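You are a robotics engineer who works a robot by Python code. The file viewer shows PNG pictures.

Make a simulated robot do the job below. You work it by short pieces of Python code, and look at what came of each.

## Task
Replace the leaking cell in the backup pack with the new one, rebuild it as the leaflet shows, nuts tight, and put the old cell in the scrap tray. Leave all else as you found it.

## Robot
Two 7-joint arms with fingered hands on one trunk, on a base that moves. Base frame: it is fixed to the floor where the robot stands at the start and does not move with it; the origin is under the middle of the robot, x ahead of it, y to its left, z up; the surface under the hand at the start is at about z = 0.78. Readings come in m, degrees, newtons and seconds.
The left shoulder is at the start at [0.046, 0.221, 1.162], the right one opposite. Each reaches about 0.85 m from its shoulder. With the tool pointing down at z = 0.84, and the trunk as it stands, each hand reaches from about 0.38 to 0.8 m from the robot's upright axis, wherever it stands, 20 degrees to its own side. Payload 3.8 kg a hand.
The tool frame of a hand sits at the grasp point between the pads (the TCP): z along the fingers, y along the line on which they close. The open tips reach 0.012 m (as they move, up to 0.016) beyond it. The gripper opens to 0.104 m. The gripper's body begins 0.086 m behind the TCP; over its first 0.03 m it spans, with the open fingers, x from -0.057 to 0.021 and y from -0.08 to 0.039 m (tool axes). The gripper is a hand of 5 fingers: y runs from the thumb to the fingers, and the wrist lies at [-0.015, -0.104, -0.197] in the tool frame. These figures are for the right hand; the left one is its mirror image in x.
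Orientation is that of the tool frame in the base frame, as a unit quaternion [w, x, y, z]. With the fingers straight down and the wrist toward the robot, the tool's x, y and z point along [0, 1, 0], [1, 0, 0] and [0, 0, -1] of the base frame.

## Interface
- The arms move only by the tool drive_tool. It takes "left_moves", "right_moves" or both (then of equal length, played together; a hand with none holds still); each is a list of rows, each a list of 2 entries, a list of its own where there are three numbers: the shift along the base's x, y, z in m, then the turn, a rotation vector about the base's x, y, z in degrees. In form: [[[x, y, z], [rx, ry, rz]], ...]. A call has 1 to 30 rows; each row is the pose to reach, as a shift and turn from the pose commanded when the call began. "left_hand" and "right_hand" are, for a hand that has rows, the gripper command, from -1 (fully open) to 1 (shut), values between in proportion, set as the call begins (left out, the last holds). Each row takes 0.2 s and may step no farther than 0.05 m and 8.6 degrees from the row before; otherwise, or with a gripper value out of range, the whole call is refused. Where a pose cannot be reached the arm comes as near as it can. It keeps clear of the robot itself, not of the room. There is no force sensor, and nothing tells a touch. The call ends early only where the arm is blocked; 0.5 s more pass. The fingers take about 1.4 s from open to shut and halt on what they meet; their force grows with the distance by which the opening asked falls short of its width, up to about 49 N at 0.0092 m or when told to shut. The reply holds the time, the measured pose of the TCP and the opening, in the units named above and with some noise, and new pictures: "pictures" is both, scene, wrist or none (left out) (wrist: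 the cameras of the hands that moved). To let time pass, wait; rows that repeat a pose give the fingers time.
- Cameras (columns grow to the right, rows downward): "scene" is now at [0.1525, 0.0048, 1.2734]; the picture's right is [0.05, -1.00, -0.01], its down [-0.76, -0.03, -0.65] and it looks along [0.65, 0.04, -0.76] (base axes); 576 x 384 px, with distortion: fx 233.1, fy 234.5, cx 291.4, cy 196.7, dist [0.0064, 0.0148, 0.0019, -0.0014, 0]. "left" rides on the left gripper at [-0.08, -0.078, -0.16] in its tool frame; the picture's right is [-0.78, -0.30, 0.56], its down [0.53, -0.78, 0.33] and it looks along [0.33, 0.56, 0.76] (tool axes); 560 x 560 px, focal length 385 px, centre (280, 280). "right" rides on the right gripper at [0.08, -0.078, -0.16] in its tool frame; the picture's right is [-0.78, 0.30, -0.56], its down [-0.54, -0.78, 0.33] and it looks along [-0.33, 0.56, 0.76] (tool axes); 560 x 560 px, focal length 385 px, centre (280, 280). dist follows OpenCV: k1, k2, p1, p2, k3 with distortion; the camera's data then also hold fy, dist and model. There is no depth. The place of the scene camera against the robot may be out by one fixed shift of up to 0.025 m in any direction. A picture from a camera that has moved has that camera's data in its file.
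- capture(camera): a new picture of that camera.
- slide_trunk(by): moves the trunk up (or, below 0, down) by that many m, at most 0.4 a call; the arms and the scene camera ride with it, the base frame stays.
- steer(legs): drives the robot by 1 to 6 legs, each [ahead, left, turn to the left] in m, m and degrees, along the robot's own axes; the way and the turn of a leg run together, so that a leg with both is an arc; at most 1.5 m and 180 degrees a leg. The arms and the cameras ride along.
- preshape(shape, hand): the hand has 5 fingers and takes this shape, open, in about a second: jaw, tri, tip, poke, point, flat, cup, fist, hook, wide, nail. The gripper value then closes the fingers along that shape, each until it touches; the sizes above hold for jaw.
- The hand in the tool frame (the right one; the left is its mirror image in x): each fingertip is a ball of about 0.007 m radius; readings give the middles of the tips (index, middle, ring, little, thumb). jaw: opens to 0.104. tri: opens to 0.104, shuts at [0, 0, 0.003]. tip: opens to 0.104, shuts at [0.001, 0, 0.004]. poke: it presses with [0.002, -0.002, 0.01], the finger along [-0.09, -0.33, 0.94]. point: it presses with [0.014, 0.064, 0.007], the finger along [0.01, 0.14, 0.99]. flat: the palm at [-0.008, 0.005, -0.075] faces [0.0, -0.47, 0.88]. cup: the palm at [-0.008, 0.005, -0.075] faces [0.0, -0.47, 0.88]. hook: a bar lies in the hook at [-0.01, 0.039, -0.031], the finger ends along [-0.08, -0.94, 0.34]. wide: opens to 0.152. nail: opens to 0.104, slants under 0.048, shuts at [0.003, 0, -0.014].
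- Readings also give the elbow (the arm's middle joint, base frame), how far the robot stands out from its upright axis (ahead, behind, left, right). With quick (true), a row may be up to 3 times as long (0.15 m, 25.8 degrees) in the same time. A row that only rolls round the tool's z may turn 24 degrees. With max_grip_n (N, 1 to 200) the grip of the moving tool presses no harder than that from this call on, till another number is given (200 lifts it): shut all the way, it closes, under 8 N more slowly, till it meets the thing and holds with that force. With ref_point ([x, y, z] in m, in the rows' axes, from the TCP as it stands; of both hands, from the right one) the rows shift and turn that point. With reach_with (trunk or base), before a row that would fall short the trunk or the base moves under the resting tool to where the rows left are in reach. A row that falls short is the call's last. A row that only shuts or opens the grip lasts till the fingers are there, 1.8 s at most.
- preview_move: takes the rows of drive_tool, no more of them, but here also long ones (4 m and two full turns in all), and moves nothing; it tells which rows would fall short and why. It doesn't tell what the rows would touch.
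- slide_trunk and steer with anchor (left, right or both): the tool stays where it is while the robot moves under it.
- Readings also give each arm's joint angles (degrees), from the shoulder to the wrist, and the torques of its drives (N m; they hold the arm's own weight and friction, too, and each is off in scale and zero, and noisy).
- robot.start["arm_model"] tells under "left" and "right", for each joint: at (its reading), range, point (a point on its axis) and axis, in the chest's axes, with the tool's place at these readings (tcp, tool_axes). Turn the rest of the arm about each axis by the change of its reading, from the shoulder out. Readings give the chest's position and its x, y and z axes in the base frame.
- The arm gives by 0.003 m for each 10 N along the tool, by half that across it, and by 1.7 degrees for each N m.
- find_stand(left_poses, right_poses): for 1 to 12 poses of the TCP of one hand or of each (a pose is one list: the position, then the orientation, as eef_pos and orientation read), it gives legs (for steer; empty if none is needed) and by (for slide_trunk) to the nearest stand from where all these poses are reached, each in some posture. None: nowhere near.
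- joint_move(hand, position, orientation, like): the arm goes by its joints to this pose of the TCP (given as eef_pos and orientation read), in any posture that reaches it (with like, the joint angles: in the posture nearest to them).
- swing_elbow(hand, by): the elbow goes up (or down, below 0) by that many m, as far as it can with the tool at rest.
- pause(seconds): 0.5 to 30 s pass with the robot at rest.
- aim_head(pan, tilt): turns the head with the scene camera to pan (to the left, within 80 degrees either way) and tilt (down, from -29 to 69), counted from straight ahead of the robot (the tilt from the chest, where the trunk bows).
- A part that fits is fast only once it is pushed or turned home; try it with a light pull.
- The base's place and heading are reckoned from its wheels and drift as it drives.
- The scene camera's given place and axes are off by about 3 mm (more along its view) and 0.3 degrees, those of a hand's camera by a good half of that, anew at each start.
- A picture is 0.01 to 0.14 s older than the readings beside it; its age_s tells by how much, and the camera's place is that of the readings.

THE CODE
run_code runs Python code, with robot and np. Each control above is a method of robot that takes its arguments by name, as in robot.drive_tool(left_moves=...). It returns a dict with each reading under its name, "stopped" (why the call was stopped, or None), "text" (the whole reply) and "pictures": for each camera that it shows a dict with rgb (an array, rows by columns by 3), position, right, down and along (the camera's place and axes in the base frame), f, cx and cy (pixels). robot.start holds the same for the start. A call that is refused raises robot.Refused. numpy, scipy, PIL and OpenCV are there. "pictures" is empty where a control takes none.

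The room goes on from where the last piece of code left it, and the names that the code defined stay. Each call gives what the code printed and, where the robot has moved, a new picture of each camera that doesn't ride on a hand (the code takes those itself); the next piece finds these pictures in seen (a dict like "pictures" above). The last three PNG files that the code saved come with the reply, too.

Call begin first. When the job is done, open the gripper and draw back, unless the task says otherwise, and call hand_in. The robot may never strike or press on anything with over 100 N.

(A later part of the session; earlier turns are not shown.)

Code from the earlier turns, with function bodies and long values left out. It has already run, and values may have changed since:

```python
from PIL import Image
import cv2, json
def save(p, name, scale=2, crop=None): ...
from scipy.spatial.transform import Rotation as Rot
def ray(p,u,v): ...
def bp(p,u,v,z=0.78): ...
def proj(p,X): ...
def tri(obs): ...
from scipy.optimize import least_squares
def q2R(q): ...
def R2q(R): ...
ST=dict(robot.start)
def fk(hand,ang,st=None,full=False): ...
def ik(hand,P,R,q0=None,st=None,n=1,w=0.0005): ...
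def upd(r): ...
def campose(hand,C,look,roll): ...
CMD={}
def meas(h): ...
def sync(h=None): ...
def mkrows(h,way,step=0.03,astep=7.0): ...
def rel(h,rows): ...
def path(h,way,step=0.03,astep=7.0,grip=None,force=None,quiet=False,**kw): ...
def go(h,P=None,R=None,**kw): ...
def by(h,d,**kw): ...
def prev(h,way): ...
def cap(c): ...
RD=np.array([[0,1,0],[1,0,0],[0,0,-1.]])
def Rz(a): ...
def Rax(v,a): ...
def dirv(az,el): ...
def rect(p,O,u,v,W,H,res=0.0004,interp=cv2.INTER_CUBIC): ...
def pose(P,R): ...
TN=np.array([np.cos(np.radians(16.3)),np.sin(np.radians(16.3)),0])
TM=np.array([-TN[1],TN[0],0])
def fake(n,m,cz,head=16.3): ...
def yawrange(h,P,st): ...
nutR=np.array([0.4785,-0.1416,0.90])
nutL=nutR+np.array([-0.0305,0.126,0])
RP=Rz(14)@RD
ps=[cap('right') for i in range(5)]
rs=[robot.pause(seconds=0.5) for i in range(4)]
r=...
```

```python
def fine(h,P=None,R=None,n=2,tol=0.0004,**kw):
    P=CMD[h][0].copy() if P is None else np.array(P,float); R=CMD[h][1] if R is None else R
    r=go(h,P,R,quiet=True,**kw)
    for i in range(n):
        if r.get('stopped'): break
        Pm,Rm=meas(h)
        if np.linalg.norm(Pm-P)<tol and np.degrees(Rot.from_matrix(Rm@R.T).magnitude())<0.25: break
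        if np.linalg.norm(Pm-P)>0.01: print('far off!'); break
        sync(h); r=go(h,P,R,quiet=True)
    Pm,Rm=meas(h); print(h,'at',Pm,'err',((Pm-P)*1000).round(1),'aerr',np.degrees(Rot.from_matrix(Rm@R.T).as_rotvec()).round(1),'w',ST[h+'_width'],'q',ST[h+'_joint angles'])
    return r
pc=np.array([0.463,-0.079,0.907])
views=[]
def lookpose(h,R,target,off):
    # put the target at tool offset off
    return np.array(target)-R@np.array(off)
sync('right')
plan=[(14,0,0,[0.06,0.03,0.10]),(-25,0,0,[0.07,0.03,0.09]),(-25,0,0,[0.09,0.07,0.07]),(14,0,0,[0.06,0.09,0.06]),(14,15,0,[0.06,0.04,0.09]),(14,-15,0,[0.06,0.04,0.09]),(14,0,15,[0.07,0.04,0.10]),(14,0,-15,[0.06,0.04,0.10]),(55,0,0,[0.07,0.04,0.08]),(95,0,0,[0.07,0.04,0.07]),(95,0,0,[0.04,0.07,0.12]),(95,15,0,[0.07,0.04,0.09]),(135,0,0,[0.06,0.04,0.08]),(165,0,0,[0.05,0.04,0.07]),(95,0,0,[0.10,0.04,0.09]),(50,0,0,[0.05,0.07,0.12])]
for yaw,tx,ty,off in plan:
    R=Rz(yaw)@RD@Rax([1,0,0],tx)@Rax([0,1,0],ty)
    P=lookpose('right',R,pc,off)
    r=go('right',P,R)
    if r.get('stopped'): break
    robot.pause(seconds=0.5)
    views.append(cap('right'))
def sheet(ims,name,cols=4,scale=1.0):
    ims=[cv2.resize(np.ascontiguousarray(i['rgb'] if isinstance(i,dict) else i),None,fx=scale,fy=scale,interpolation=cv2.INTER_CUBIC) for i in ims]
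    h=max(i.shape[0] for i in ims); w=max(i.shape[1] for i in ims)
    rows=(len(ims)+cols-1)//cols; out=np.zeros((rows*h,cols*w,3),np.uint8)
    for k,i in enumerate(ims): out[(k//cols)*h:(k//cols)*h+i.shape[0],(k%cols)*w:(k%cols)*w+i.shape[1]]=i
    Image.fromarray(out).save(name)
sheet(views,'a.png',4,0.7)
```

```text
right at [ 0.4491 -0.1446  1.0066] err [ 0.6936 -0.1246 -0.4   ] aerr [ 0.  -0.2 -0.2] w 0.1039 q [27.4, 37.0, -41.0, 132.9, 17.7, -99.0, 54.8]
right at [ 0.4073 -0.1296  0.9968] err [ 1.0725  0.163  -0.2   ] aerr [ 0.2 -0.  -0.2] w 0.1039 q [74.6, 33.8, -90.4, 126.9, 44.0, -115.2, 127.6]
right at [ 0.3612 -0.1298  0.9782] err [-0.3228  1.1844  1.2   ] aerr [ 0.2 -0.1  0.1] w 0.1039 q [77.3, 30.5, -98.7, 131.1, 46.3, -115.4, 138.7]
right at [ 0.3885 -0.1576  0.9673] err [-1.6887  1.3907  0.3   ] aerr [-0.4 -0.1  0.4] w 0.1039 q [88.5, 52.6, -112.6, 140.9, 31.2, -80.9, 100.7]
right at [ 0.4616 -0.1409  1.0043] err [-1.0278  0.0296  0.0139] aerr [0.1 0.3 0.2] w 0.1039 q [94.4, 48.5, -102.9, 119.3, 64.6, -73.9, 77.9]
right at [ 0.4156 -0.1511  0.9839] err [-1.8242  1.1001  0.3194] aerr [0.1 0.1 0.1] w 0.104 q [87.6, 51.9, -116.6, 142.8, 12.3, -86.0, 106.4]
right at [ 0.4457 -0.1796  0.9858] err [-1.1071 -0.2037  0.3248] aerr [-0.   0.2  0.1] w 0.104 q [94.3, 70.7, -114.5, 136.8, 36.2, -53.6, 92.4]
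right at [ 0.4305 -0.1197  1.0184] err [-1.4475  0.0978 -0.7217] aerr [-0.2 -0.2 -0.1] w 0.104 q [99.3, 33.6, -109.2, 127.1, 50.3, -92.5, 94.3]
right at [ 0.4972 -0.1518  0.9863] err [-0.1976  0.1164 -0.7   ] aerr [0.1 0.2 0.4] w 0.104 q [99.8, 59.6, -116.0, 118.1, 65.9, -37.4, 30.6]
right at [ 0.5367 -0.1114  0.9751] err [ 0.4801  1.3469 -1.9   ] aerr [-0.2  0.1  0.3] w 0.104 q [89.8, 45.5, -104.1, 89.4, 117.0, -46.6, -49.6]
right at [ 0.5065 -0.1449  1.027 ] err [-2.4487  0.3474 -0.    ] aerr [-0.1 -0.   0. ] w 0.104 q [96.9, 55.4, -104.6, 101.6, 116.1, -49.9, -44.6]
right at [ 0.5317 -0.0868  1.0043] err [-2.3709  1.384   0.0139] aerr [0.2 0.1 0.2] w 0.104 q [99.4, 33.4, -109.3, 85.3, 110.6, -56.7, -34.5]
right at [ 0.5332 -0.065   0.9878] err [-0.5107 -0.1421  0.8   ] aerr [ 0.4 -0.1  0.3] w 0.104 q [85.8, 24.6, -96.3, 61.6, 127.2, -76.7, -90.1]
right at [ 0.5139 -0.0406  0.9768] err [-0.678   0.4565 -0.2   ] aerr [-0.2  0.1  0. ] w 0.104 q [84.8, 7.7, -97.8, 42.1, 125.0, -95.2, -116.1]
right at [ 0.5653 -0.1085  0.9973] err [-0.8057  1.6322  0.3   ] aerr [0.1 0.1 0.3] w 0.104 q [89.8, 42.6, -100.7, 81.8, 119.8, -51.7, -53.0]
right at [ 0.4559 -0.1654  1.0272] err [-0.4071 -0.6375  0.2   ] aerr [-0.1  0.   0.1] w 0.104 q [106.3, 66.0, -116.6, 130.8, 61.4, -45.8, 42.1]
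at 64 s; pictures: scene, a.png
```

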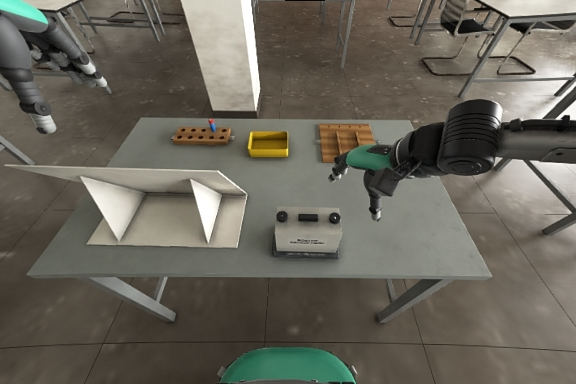

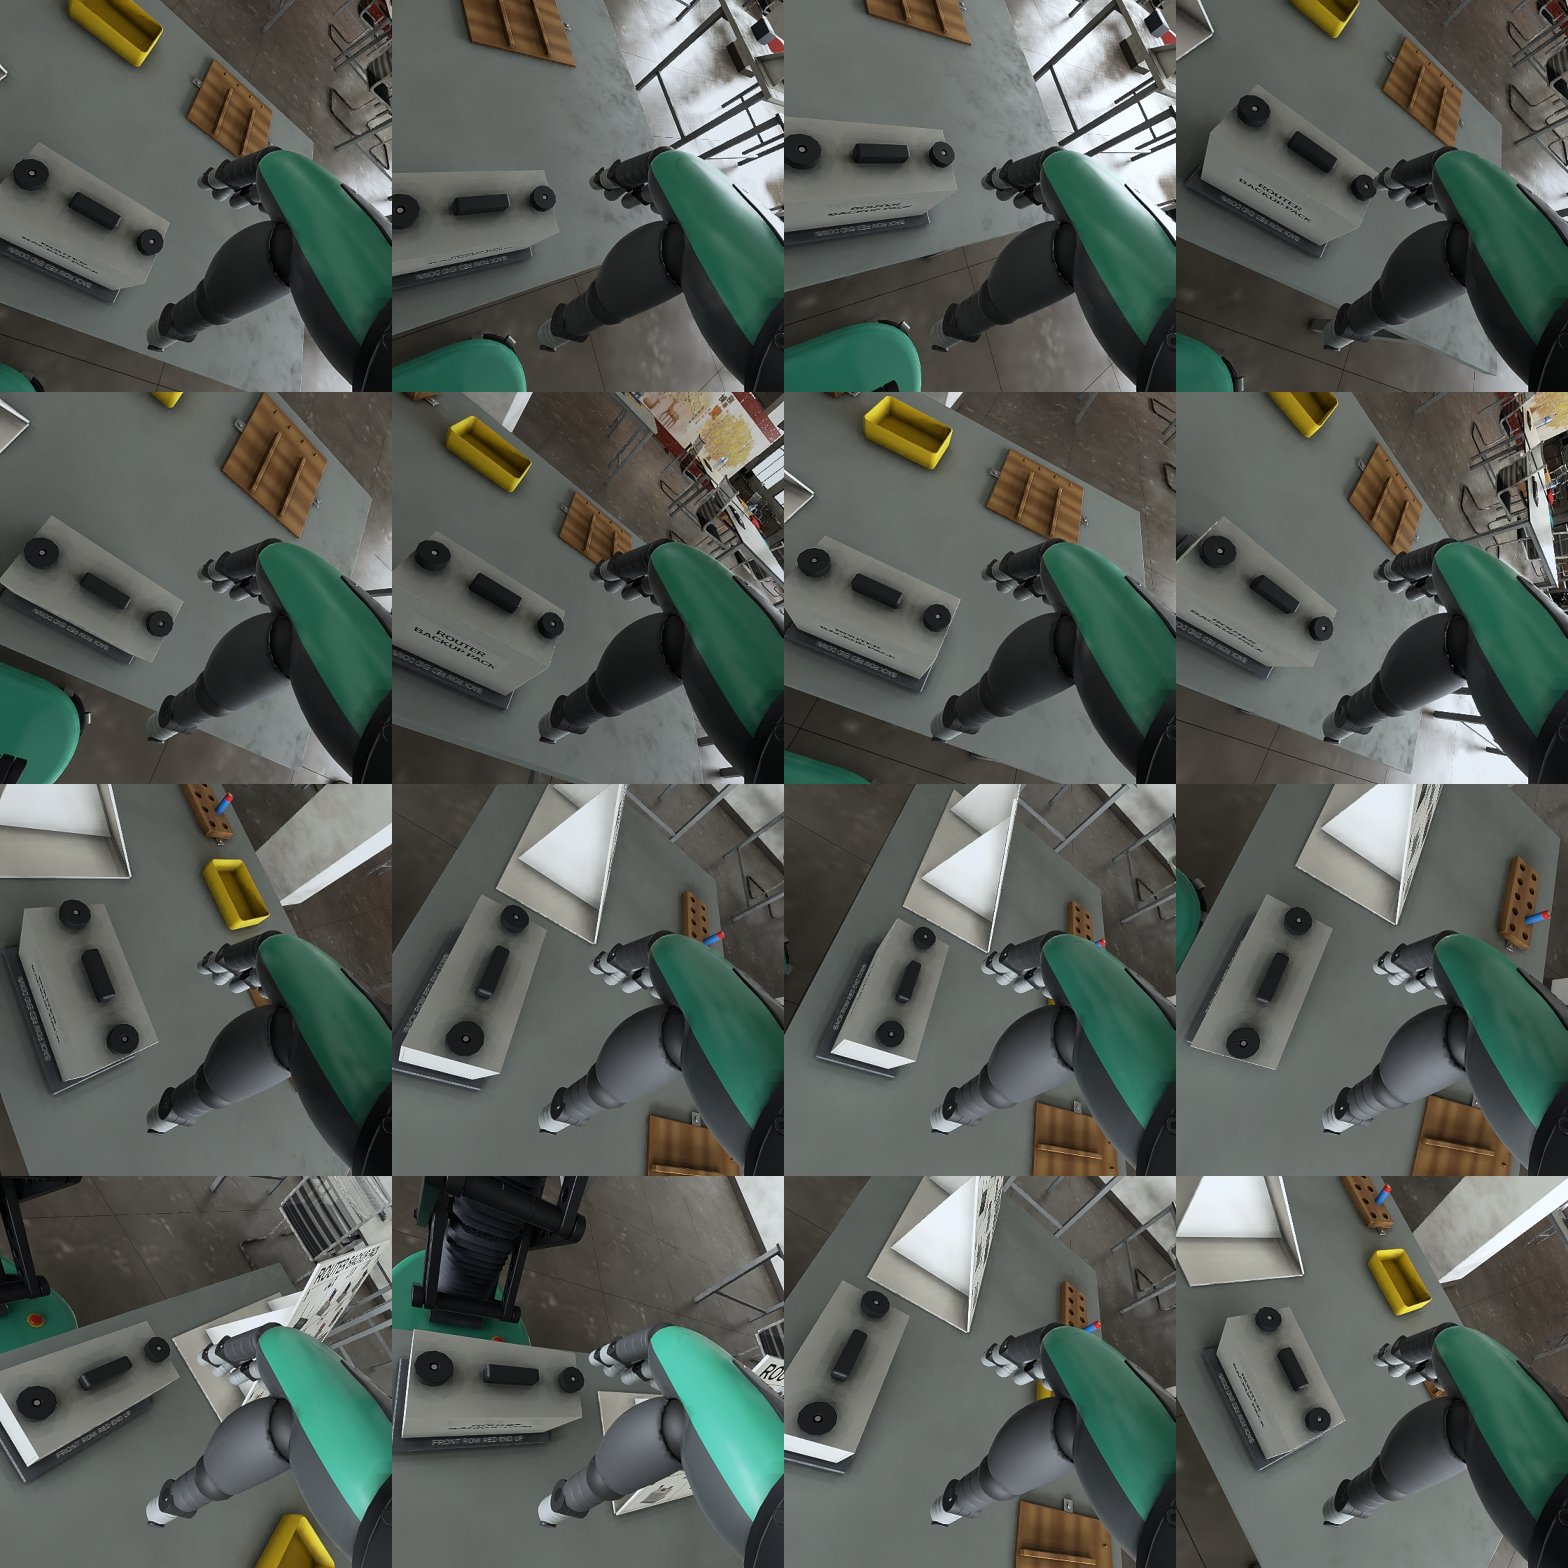

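```python
def gray(p): return p['rgb'].astype(float).mean(2)
def blob(p,X,rad=7,sign=1):
    u,v=proj(p,X); g=gray(p)
    if not(8<u<552 and 8<v<552): return None
    gs=cv2.GaussianBlur(g,(0,0),1.5)-cv2.GaussianBlur(g,(0,0),4)
    x0,y0=int(round(u)),int(round(v)); w=sign*gs[y0-rad:y0+rad+1,x0-rad:x0+rad+1]
    j,i=np.unravel_index(np.argmax(w),w.shape); x0+=i-rad; y0+=j-rad
    w=sign*g[y0-5:y0+6,x0-5:x0+6]; lo=np.percentile(w,30); w=np.clip((w-lo)/(w.max()-lo)-0.25,0,0.45)
    Y,Xg=np.mgrid[-5:6,-5:6]
    return x0+(w*Xg).sum()/w.sum(), y0+(w*Y).sum()/w.sum()
g0=[nutR+[0,0,0.007],nutL+[0,0,0.007]]
print(bp(ps[-1],395/2,833/2,0.907))
g0=[bp(ps[-1],395/2,833/2,0.907)]; g0.append(g0[0]+[-0.0305,0.126,0])
obs=[];crops=[]
for k,p in enumerate(views):
    for j in range(2):
        b=blob(p,g0[j])
        if b is None: continue
        obs.append((k,j,b))
        x0,y0=int(round(b[0])),int(round(b[1])); im=np.pad(p['rgb'],((40,40),(40,40),(0,0)))[y0+10:y0+70,x0+10:x0+70]
        crops.append(np.clip(im*2.0,0,255).astype(np.uint8))
sheet(crops,'a.png',8,3)
def corr(p,c):
    Rc=np.stack([p['right'],p['down'],p['along']],1)
    q=dict(p); q['position']=p['position']+Rc@c[:3]; Rn=Rc@Rot.from_rotvec(c[3:6]).as_matrix()
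    q['right'],q['down'],q['along']=Rn.T
    return q
def res(x):
    c=x[:6]; X=x[6:].reshape(-1,3); o=[]
    for k,j,b in obs: o+=list(proj(corr(views[k],c),X[j])-b)
    return np.r_[o,c[:3]/0.002*0.3,c[3:]/0.004*0.3]
so=least_squares(res,np.r_[np.zeros(6),np.ravel(g0)],loss='soft_l1',f_scale=0.5,x_scale=0.001)
print(so.x[:3]*1000,np.degrees(so.x[3:6]),so.x[6:].reshape(-1,3)); print(so.fun[:-6].reshape(-1,2).round(2).T, so.fun[:-6].std())
```

```text
[ 0.4804 -0.1426  0.907 ]
[ 0.3962 -0.6749 -0.4103] [-0.0117 -0.1037 -0.1374] [[ 0.4788 -0.1414  0.9068]
 [ 0.4467 -0.0157  0.907 ]]
[[ 0.86  1.58  0.35  0.69 -0.74 -1.26 -0.27  0.19 -0.19 -0.15 -1.65 -1.44 -1.89 -1.05 -0.43 -0.13  0.75  0.26  1.22  1.35  0.26  0.43 -0.02  0.02 -2.57 -1.39
  -0.67 -0.56  1.04  1.17  0.45  0.67]
 [-0.7  -0.26  1.03  0.98 -0.18 -0.23 -0.13  0.21 -0.22 -0.4   0.45  0.55  1.84  1.9   0.39  0.36  0.4  -0.45 -0.01  0.4   0.15  0.24  1.11  1.36 -0.34 -0.3
  -1.51 -1.3  -1.36 -1.22 -0.57 -0.78]] 0.9285701528122899
at 64 s; pictures: a.png
```

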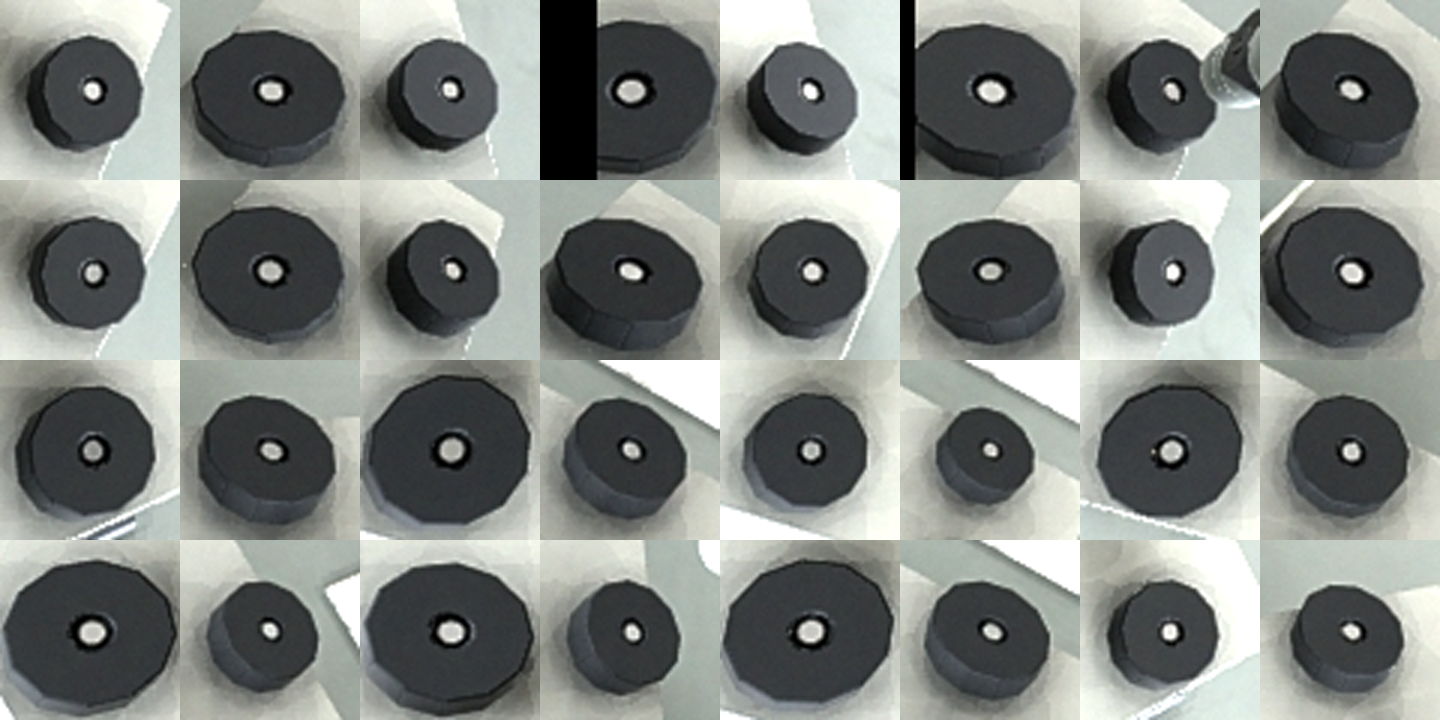

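```python
CC={'right':so.x[:6].copy()}
rodR=so.x[6:9].copy(); rodL=so.x[9:12].copy()
def cap(c):
    p=robot.capture(camera=c)['pictures'][c]
    return corr(p,CC[c]) if c in CC else p
views=[corr(p,CC['right']) for p in views]
HEAD=14.3; RP=Rz(HEAD)@RD
PN=Rz(HEAD)@np.array([1.,0,0]); PM=Rz(HEAD)@np.array([0,1.,0]); pc=(rodR+rodL)/2
go('right',[0.56,-0.2,1.0],RP)
def grip(h,g,force=None,n=1):
    a={h+'_moves':[[[0,0,0],[0,0,0]]]*n,h+'_hand':float(g)}
    if force is not None: a['max_grip_n']=force
    r=upd(robot.drive_tool(**a)); return r
TIPS={}
ims=[]
for sh in ('tri','tip','jaw','nail'):
    upd(robot.preshape(shape=sh,hand='right'))
    for g in (-1,-0.3,0,0.2,0.4,0.6,0.8,1):
        grip('right',g,n=2); TIPS[sh,g]=(ST['right_width'],np.array(ST['right_fingertips']))
        print(sh,g,ST['right_width'],ST['right_fingertips'])
        if g==0.4: ims.append(cap('right')); ims.append(cap('scene')['rgb'][60:260,250:480].repeat(2,0).repeat(2,1))
sheet(ims,'a.png',4,0.8)
```

```text
right at [ 0.5586 -0.2004  0.9998] err [-1.4 -0.4 -0.2] aerr [0.2 0.  0.1] w 0.104 q [101.8, 58.4, -115.4, 116.2, 49.9, -57.4, 75.2]
tri -1 0.1021 [[0.0072, 0.0577, 0.0029], [-0.0089, 0.0589, 0.0041], [-0.0261, -0.007, -0.0555], [-0.0374, -0.0094, -0.0627], [-0.0004, -0.0605, 0.0022]]
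tri -0.3 0.0663 [[0.0095, 0.0405, 0.0045], [-0.0088, 0.0408, 0.0045], [-0.0261, -0.007, -0.0555], [-0.0352, -0.0089, -0.062], [0.0005, -0.0392, 0.0033]]
tri 0 0.0511 [[0.0088, 0.0322, 0.0037], [-0.0099, 0.0325, 0.0031], [-0.0261, -0.007, -0.0555], [-0.036, -0.0076, -0.0614], [0.0001, -0.0342, 0.0035]]
tri 0.2 0.0403 [[0.0088, 0.0278, 0.004], [-0.01, 0.0285, 0.0043], [-0.0261, -0.007, -0.0555], [-0.036, -0.0076, -0.0614], [-0.0001, -0.0282, 0.0028]]
tri 0.4 0.0307 [[0.0088, 0.0223, 0.0037], [-0.0088, 0.0227, 0.0034], [-0.0261, -0.007, -0.0555], [-0.037, -0.0086, -0.0624], [0.0, -0.0208, 0.0034]]
tri 0.6 0.0185 [[0.009, 0.0165, 0.0038], [-0.01, 0.0178, 0.0048], [-0.0261, -0.007, -0.0555], [-0.0357, -0.0088, -0.0619], [0.0, -0.0182, 0.0025]]
tri 0.8 0.011 [[0.0088, 0.0118, 0.0042], [-0.0093, 0.0122, 0.0035], [-0.0261, -0.007, -0.0555], [-0.0357, -0.0088, -0.0619], [0.0003, -0.0135, 0.0018]]
tri 1 0.0 [[0.0085, 0.0007, 0.0036], [-0.0087, 0.0003, 0.0012], [-0.0254, -0.0073, -0.0585], [-0.0361, -0.0081, -0.0642], [0.0, 0.0012, 0.0009]]
tip -1 0.1002 [[0.0017, 0.0567, 0.003], [-0.0089, -0.0039, -0.047], [-0.0236, -0.0072, -0.0555], [-0.035, -0.0081, -0.0616], [0.0002, -0.0601, 0.0008]]
tip -0.3 0.0674 [[-0.0002, 0.04, 0.0035], [-0.0089, -0.0039, -0.047], [-0.0236, -0.0072, -0.0555], [-0.035, -0.0081, -0.0616], [-0.0006, -0.0422, 0.0026]]
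tip 0 0.0517 [[-0.0001, 0.033, 0.0039], [-0.0089, -0.0039, -0.047], [-0.0236, -0.0072, -0.0555], [-0.035, -0.0081, -0.0616], [-0.0001, -0.0335, 0.0026]]
tip 0.2 0.0392 [[-0.0001, 0.0276, 0.004], [-0.0089, -0.0039, -0.047], [-0.0236, -0.0072, -0.0555], [-0.035, -0.0081, -0.0616], [-0.0004, -0.0277, 0.0034]]
tip 0.4 0.0304 [[0.0001, 0.0218, 0.0035], [-0.0089, -0.0039, -0.047], [-0.0247, -0.0079, -0.0548], [-0.035, -0.0081, -0.0616], [0.0, -0.0237, 0.0019]]
tip 0.6 0.0187 [[0.0011, 0.0121, 0.0027], [-0.0093, -0.0043, -0.0484], [-0.0243, -0.0076, -0.0565], [-0.035, -0.0081, -0.0616], [0.0007, -0.0124, 0.0027]]
tip 0.8 0.0082 [[0.0015, 0.0113, 0.0047], [-0.0086, -0.004, -0.0467], [-0.0243, -0.0076, -0.0565], [-0.0364, -0.0079, -0.0616], [-0.0001, -0.0128, 0.0026]]
tip 1 0.0014 [[0.0089, -0.0286, -0.0171], [-0.0092, 0.0002, -0.0531], [-0.0255, -0.0066, -0.061], [-0.0358, -0.0076, -0.0663], [-0.0034, 0.016, -0.0102]]
jaw -1 0.1032 [[0.0062, 0.0538, 0.0035], [-0.011, 0.0586, 0.0046], [-0.0274, 0.0603, -0.0003], [-0.0437, 0.0575, -0.0196], [0.0005, -0.0592, 0.0016]]
jaw -0.3 0.069 [[0.0063, 0.0419, 0.0036], [-0.0103, 0.0411, 0.0045], [-0.0266, 0.0412, 0.0005], [-0.0435, 0.0429, -0.0129], [-0.0008, -0.0417, 0.0024]]
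jaw 0 0.0521 [[0.0061, 0.0333, 0.0042], [-0.0109, 0.0335, 0.0041], [-0.0273, 0.0338, -0.0001], [-0.0421, 0.0361, -0.0118], [-0.0006, -0.0345, 0.0027]]
jaw 0.2 0.0403 [[0.0062, 0.0269, 0.0037], [-0.0105, 0.0289, 0.0042], [-0.0267, 0.0284, 0.0001], [-0.042, 0.03, -0.012], [0.0006, -0.0277, 0.0029]]
jaw 0.4 0.0312 [[0.0062, 0.0229, 0.0043], [-0.0116, 0.0226, 0.0038], [-0.0269, 0.0231, -0.0005], [-0.043, 0.0255, -0.0122], [0.0002, -0.0215, 0.003]]
jaw 0.6 0.0174 [[0.0056, 0.0163, 0.0034], [-0.0105, 0.0167, 0.0037], [-0.0267, 0.0171, -0.0001], [-0.043, 0.0202, -0.0122], [-0.0007, -0.0136, 0.0028]]
jaw 0.8 0.0107 [[0.0059, 0.0126, 0.0039], [-0.0101, 0.0123, 0.0037], [-0.0277, 0.0127, 0.0006], [-0.0419, 0.0144, -0.0125], [-0.0003, -0.012, 0.0025]]
jaw 1 0.0001 [[0.0064, 0.0033, 0.0031], [-0.0106, 0.0009, 0.0029], [-0.0263, 0.004, 0.0003], [-0.0421, 0.0058, -0.0121], [-0.0007, 0.0035, -0.0013]]
nail -1 0.0967 [[-0.0001, 0.0568, 0.0026], [-0.0087, -0.0048, -0.0467], [-0.0252, -0.0067, -0.0552], [-0.0362, -0.0079, -0.0619], [0.0002, -0.0585, 0.0013]]
nail -0.3 0.0696 [[-0.0007, 0.0311, 0.0011], [-0.0088, -0.0041, -0.0478], [-0.0252, -0.0072, -0.0554], [-0.0358, -0.0086, -0.0633], [-0.0002, -0.0327, 0.002]]
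nail 0 0.0521 [[0.0016, 0.031, -0.0105], [-0.0097, -0.0045, -0.0472], [-0.0252, -0.0072, -0.0554], [-0.0363, -0.008, -0.0624], [-0.0003, -0.0315, -0.0124]]
nail 0.2 0.0426 [[0.0015, 0.0284, -0.0132], [-0.0097, -0.0045, -0.0472], [-0.0242, -0.0073, -0.0549], [-0.0368, -0.0074, -0.0608], [0.0011, -0.0282, -0.0148]]
nail 0.4 0.0313 [[0.0017, 0.0221, -0.0135], [-0.0097, -0.0045, -0.0472], [-0.0242, -0.0073, -0.0549], [-0.036, -0.0089, -0.0625], [0.001, -0.0229, -0.0151]]
nail 0.6 0.0198 [[0.002, 0.0168, -0.014], [-0.0097, -0.0045, -0.0472], [-0.0242, -0.0073, -0.0549], [-0.0369, -0.0078, -0.0608], [0.003, -0.018, -0.015]]
nail 0.8 0.0097 [[0.0029, 0.0125, -0.0141], [-0.0097, -0.0045, -0.0472], [-0.0242, -0.0073, -0.0549], [-0.0369, -0.0078, -0.0608], [0.0033, -0.0131, -0.0145]]
nail 1 0.0002 [[0.0043, 0.0028, -0.0148], [-0.0091, -0.0038, -0.0501], [-0.025, -0.0069, -0.0582], [-0.036, -0.0074, -0.0636], [0.0022, -0.0062, -0.0151]]
at 107 s; pictures: scene, a.png
```

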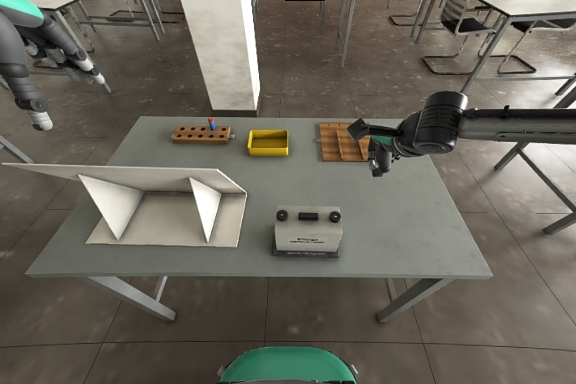

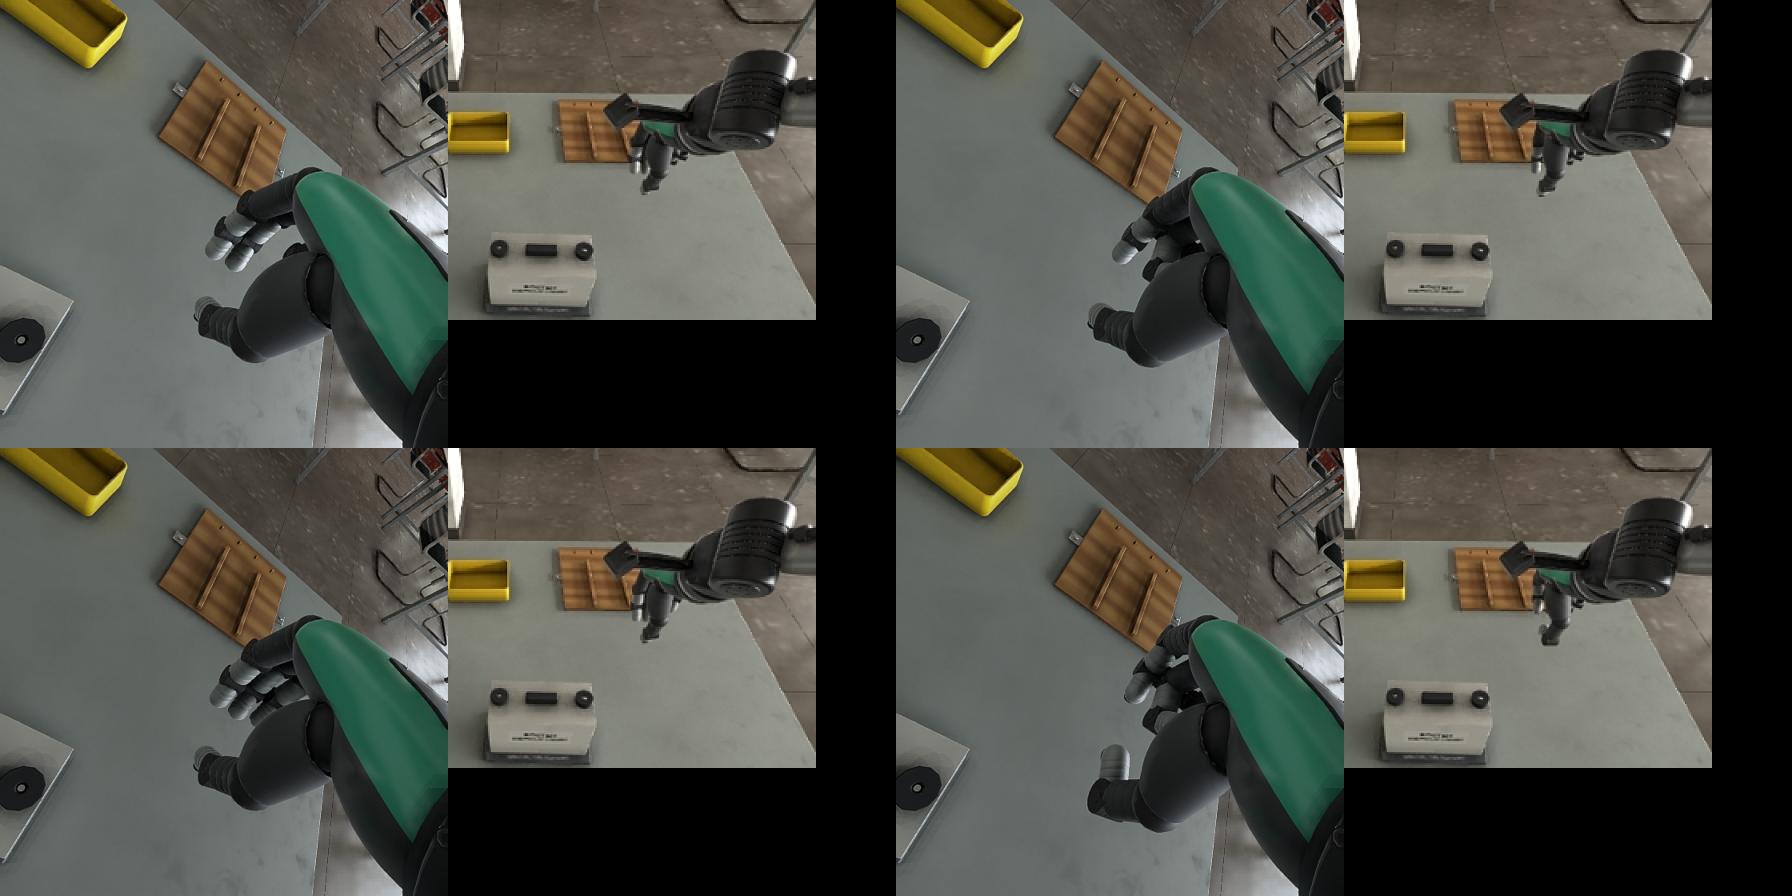

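```python
upd(robot.preshape(shape='tri',hand='right'))
def PK(n,m,z): return np.array([pc[0],pc[1],0])+n*PN+m*PM+np.array([0,0,z])
def circ(C,r,n=24,R=np.eye(3)): a=np.linspace(0,2*np.pi,n+1); return np.array(C)+r*(np.outer(np.cos(a),R[:,0])+np.outer(np.sin(a),R[:,1]))
def rectn(n0,n1,m0,m1,z): return np.array([PK(n0,m0,z),PK(n1,m0,z),PK(n1,m1,z),PK(n0,m1,z),PK(n0,m0,z)])
def over(p,lines=(),center=None,half=100,scale=4,gain=1.0,grid=False):
    if center is None: u,v=p['cx'],p['cy']
    elif len(center)==2: u,v=center
    else: u,v=proj(p,center)
    x0,y0=int(round(u))-half,int(round(v))-half
    im=np.pad(p['rgb'],((600,600),(600,600),(0,0)))[y0+600:y0+600+2*half,x0+600:x0+600+2*half]
    im=cv2.resize(np.ascontiguousarray(im),None,fx=scale,fy=scale,interpolation=cv2.INTER_CUBIC)
    if gain!=1: im=np.clip(255*(im/255.)**(1/gain),0,255).astype(np.uint8)
    cols=[(255,0,0),(0,255,0),(0,200,255),(255,255,0),(255,0,255)]
    for k,L in enumerate(lines):
        uv=np.atleast_2d(proj(p,L)); q=((uv-[x0,y0]+0.5)*scale-0.5)
        if len(q)==1: cv2.drawMarker(im,tuple(int(round(x)) for x in q[0]),cols[k%5],cv2.MARKER_CROSS,9,1)
        else: cv2.polylines(im,[np.round(q*16).astype(np.int32)],False,cols[k%5],1,cv2.LINE_AA,4)
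    if grid:
        for x in range((x0//20+1)*20,x0+2*half,20):
            X=int((x-x0+0.5)*scale); cv2.line(im,(X,0),(X,8),(255,255,0),1); cv2.putText(im,str(x),(X-12,20),0,0.4,(255,255,0),1)
        for y in range((y0//20+1)*20,y0+2*half,20):
            Y=int((y-y0+0.5)*scale); cv2.line(im,(0,Y),(8,Y),(255,255,0),1); cv2.putText(im,str(y),(10,Y+4),0,0.4,(255,255,0),1)
    return im
lines=[rectn(-0.038,0.038,-0.081,0.081,0.895),circ(rodR,0.015),circ(rodR-[0,0,0.012],0.015),rectn(-0.006,0.006,-0.025,0.025,0.909),rectn(-0.05,0.05,-0.09,0.09,0.788),circ(rodL,0.015),circ(rodL-[0,0,0.012],0.015)]
sheet([over(views[k],lines,PK(0,0,0.87),150,3,1.5) for k in (3,5,9,13)],'a.png',2)
```

```text
at 110 s; pictures: scene, a.png
```

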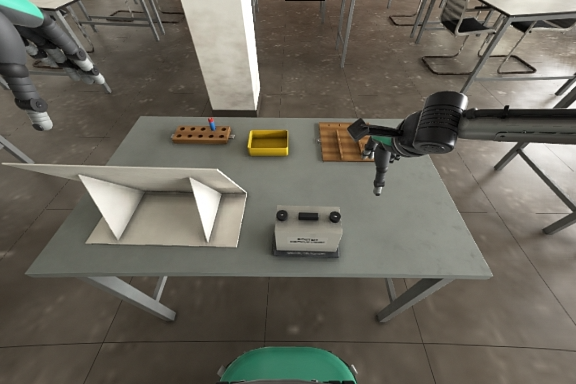

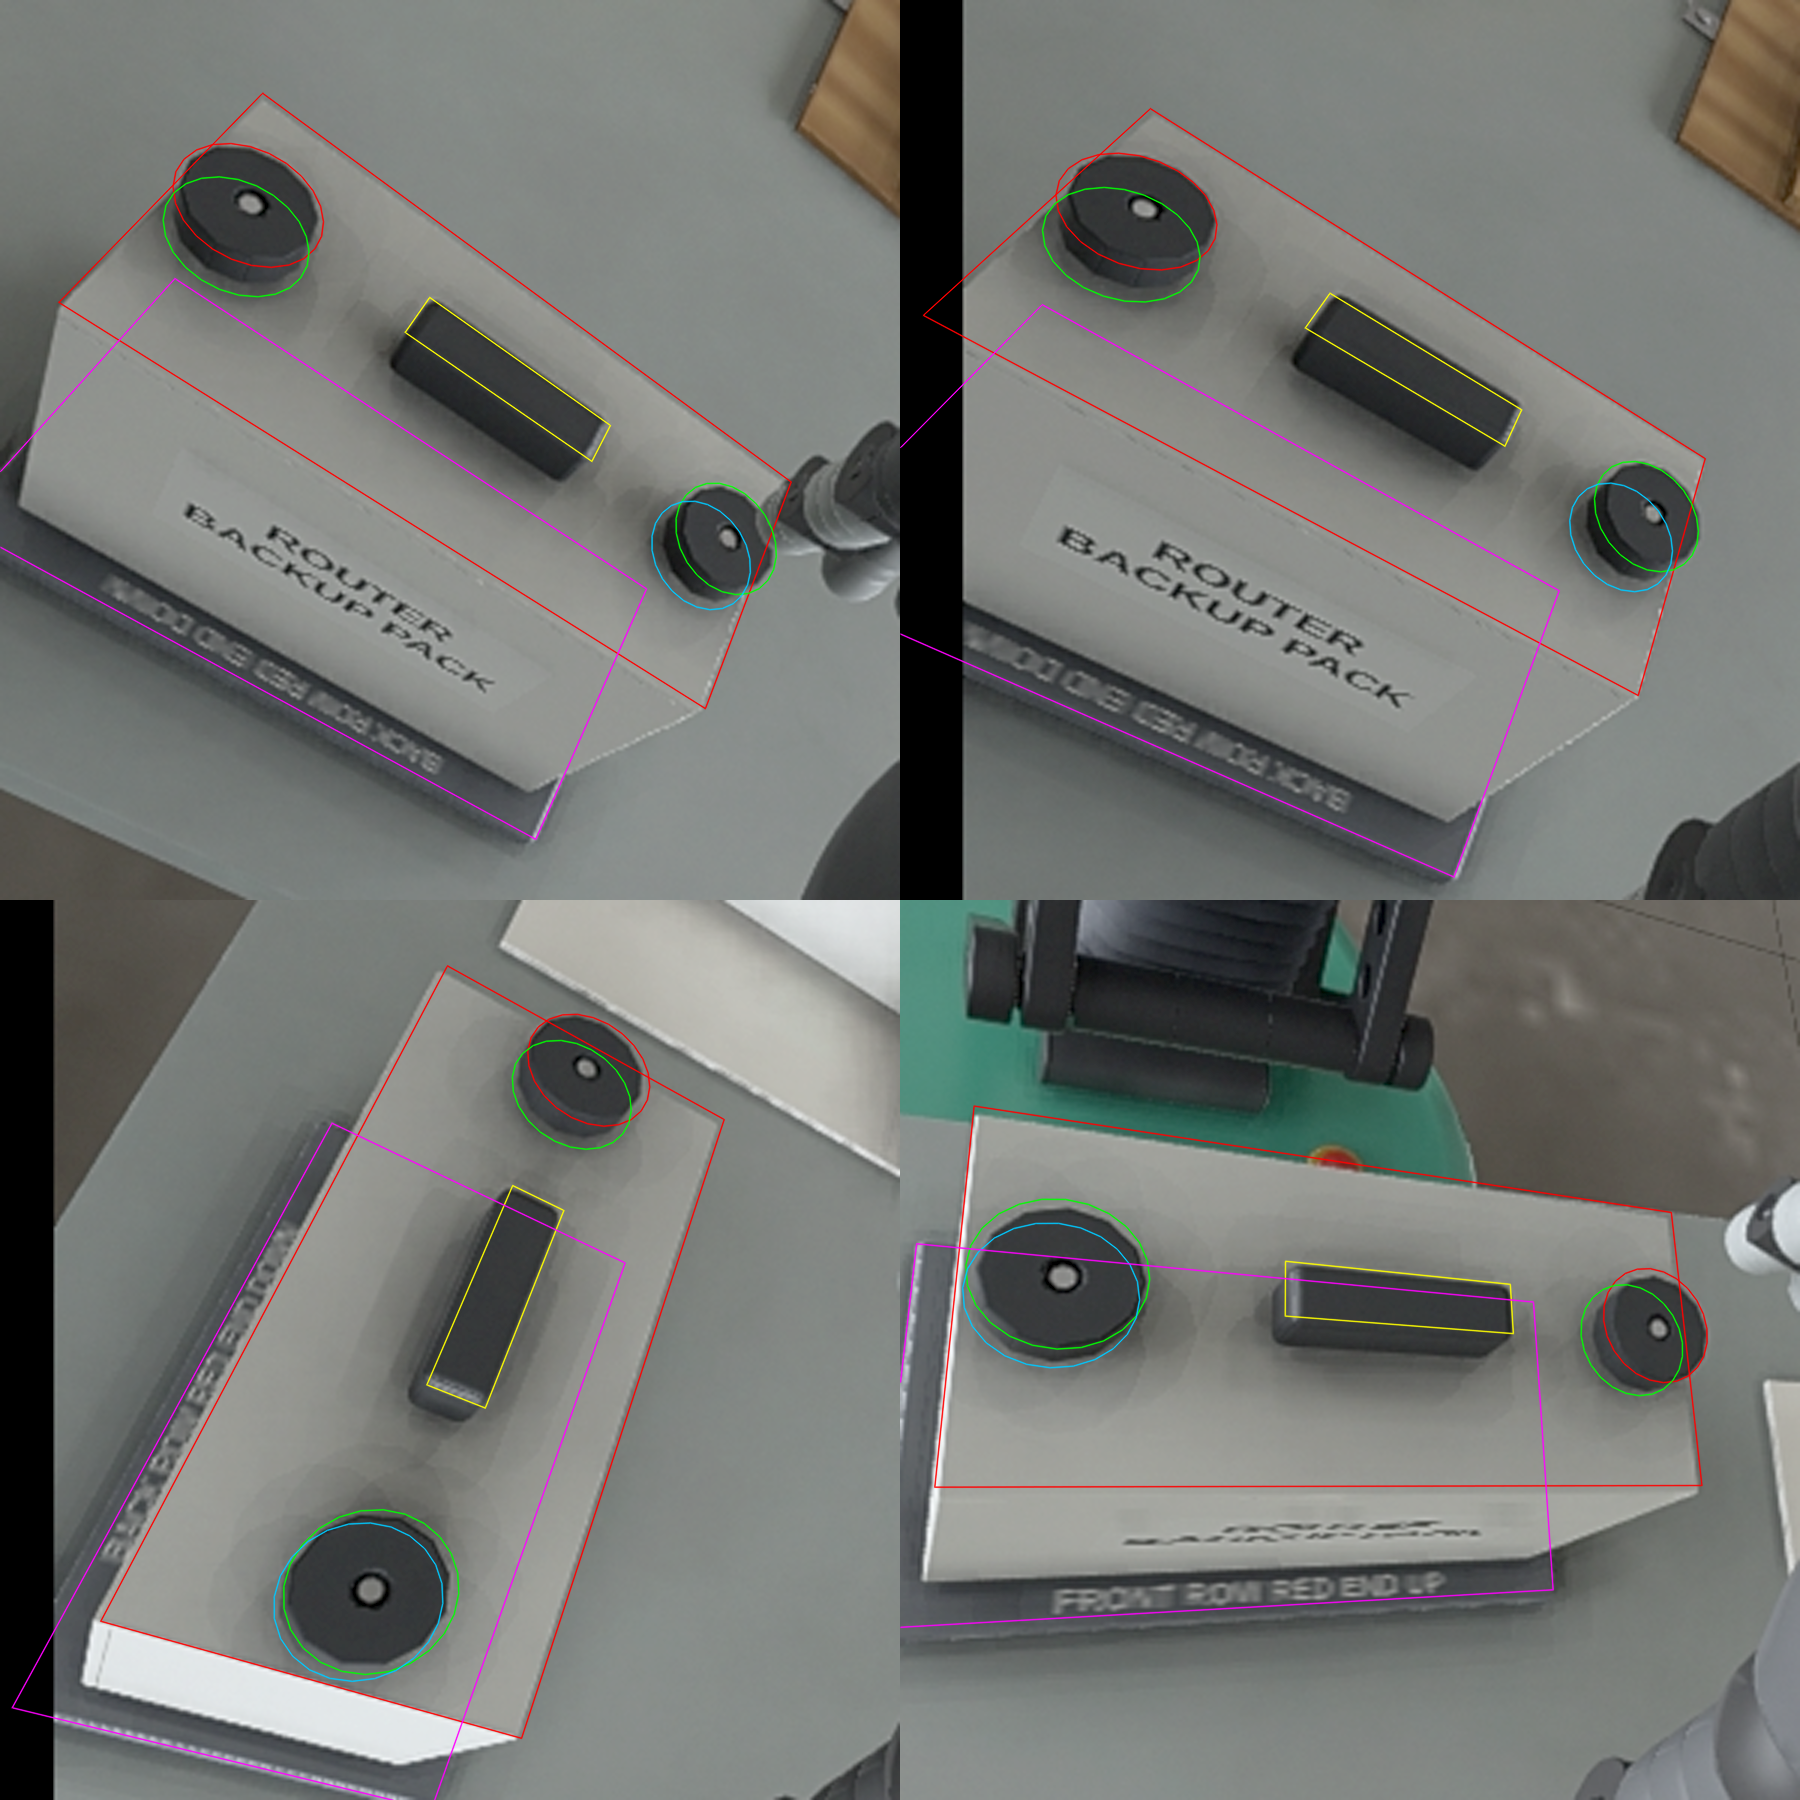

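```python
def RY(a): return Rz(a)@RD
OFF=np.array([0,0.001,0])
def at(C,yaw,off=OFF): R=RY(yaw); return np.array(C)-R@off,R
grip('right',0.2)
C=np.array([rodR[0],rodR[1],0.95])
fine('right',*at(C,5))
for a in range(35,186,30):
    go('right',*at(C,a)); print('   elbow',ST['right_elbow'],ST['chest position'])
for a in (95,5):
    path('right',[at(C,x) for x in np.linspace(a+90,a,14)[1:]]); print('   elbow',ST['right_elbow'],ST['chest position'])
```

```text
right at [ 0.4788 -0.1421  0.9511] err [ 1.  -0.6  1.1] aerr [-0.2  0.2  0. ] w 0.0419 q [92.5, 44.9, -114.8, 122.5, 38.2, -74.2, 103.3]
right at [ 0.4794 -0.1422  0.9521] err [ 1.4521 -0.2121  2.1   ] aerr [-0.1 -0.1 -0. ] w 0.0419 q [97.0, 53.4, -120.1, 122.8, 38.9, -49.1, 73.7]
   elbow [0.3537, -0.5111, 1.2848] [0.0103, -0.1535, 1.2822]
right at [ 0.48   -0.143   0.9516] err [ 1.6556 -0.6794  1.6   ] aerr [-0.   0.4 -0.1] w 0.0418 q [101.3, 55.6, -124.3, 115.6, 69.6, -28.2, 21.1]
   elbow [0.3494, -0.5217, 1.2966] [0.0104, -0.153, 1.2825]
right at [ 0.4797 -0.1434  0.9507] err [ 0.8458 -0.9895  0.7   ] aerr [0.1 0.3 0. ] w 0.0418 q [90.9, 54.1, -111.6, 103.3, 112.4, -38.4, -46.2]
   elbow [0.3547, -0.5122, 1.2702] [0.0092, -0.1525, 1.2828]
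right at [ 0.4794 -0.1428  0.9502] err [ 0.0594 -0.5665  0.2   ] aerr [ 0.3  0.1 -0.2] w 0.0418 q [85.3, 46.1, -103.6, 89.3, 124.7, -60.2, -81.1]
   elbow [0.3744, -0.4754, 1.2501] [0.0097, -0.1524, 1.285]
right at [ 0.4811 -0.1432  0.9502] err [ 1.4266 -1.3631  0.2   ] aerr [-0.2 -0.1  0.3] w 0.0418 q [85.9, 34.9, -103.8, 76.7, 126.5, -79.9, -106.0]
   elbow [0.3928, -0.4215, 1.2501] [0.0093, -0.1528, 1.283]
right at [ 0.4822 -0.143   0.9518] err [ 2.4368 -1.6728  1.8   ] aerr [ 0.  -0.2 -0.1] w 0.0418 q [86.5, 25.1, -104.9, 68.4, 121.3, -95.0, -128.7]
   elbow [0.3979, -0.3755, 1.2494] [0.0106, -0.1542, 1.2808]
right at [ 0.4802 -0.1427  0.9505] err [ 1.3458 -0.2895  0.5   ] aerr [-0.   0.2 -0.1] w 0.0418 q [90.7, 53.8, -111.3, 103.0, 112.0, -38.7, -45.7]
   elbow [0.3563, -0.5131, 1.2687] [0.0097, -0.1537, 1.2847]
right at [ 0.4787 -0.1418  0.9523] err [ 0.9291 -0.2985  2.3   ] aerr [ 0.1 -0.1 -0.1] w 0.0418 q [85.0, 46.7, -107.4, 122.4, 35.4, -77.1, 99.8]
   elbow [0.3723, -0.4787, 1.2486] [0.0093, -0.1521, 1.2833]
at 131 s; pictures: scene
```

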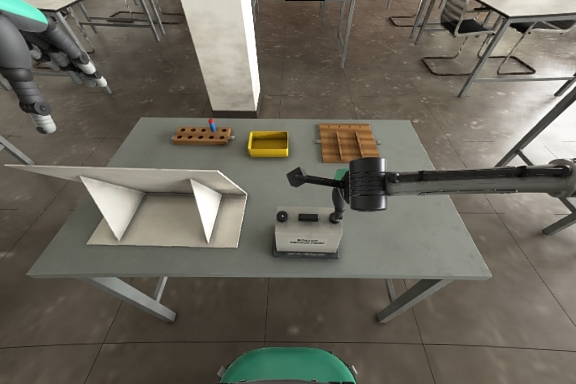

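```python
CMD['right']=(CMD['right'][0]+np.array([0.0013,-0.0007,0.0011]),CMD['right'][1])
C=np.array([rodR[0],rodR[1],0.9068])
go('right',*at(C,5),step=0.015)
a=cap('right')
grip('right',1,force=30,n=3); print(ST['right_width'],ST['right_fingertips'],ST['right_eef_pos'],ST['right_joint torques'])
b=cap('right')
path('right',[at(C,x) for x in np.linspace(5,35,7)[1:]]); print(ST['right_fingertips'],ST['right_joint torques'])
c=cap('right')
sheet([over(p,lines,(210,340),170,2.5,1.5) for p in (a,b,c)],'a.png',2)
```

```text
right at [ 0.4774 -0.1425  0.9052] err [-0.3709 -0.9985 -1.6   ] aerr [0.  0.  0.1] w 0.0418 q [79.6, 44.7, -109.4, 118.1, 29.4, -74.1, 101.9]
0.0176 [[0.0097, 0.0149, 0.004], [-0.0106, 0.0156, 0.003], [-0.025, -0.0073, -0.0615], [-0.0354, -0.0078, -0.0668], [0.0011, -0.0172, 0.0028]] [0.4773, -0.1414, 0.906] [14.5, 1.71, 7.87, 1.37, -0.77, -0.31, -0.06]
right at [ 0.4762 -0.1415  0.9071] err [-1.7479  0.4879  0.3   ] aerr [-0.1  0.1  0.1] w 0.0154 q [85.4, 52.3, -115.5, 118.4, 31.2, -48.2, 74.6]
[[0.0077, 0.0153, 0.0033], [-0.0087, 0.0163, 0.0031], [-0.0249, -0.0046, -0.0653], [-0.0378, -0.0052, -0.0691], [0.0011, -0.0172, 0.0028]] [15.81, 1.98, 9.15, 0.73, -0.85, -0.04, -0.09]
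at 135 s; pictures: scene, a.png
```

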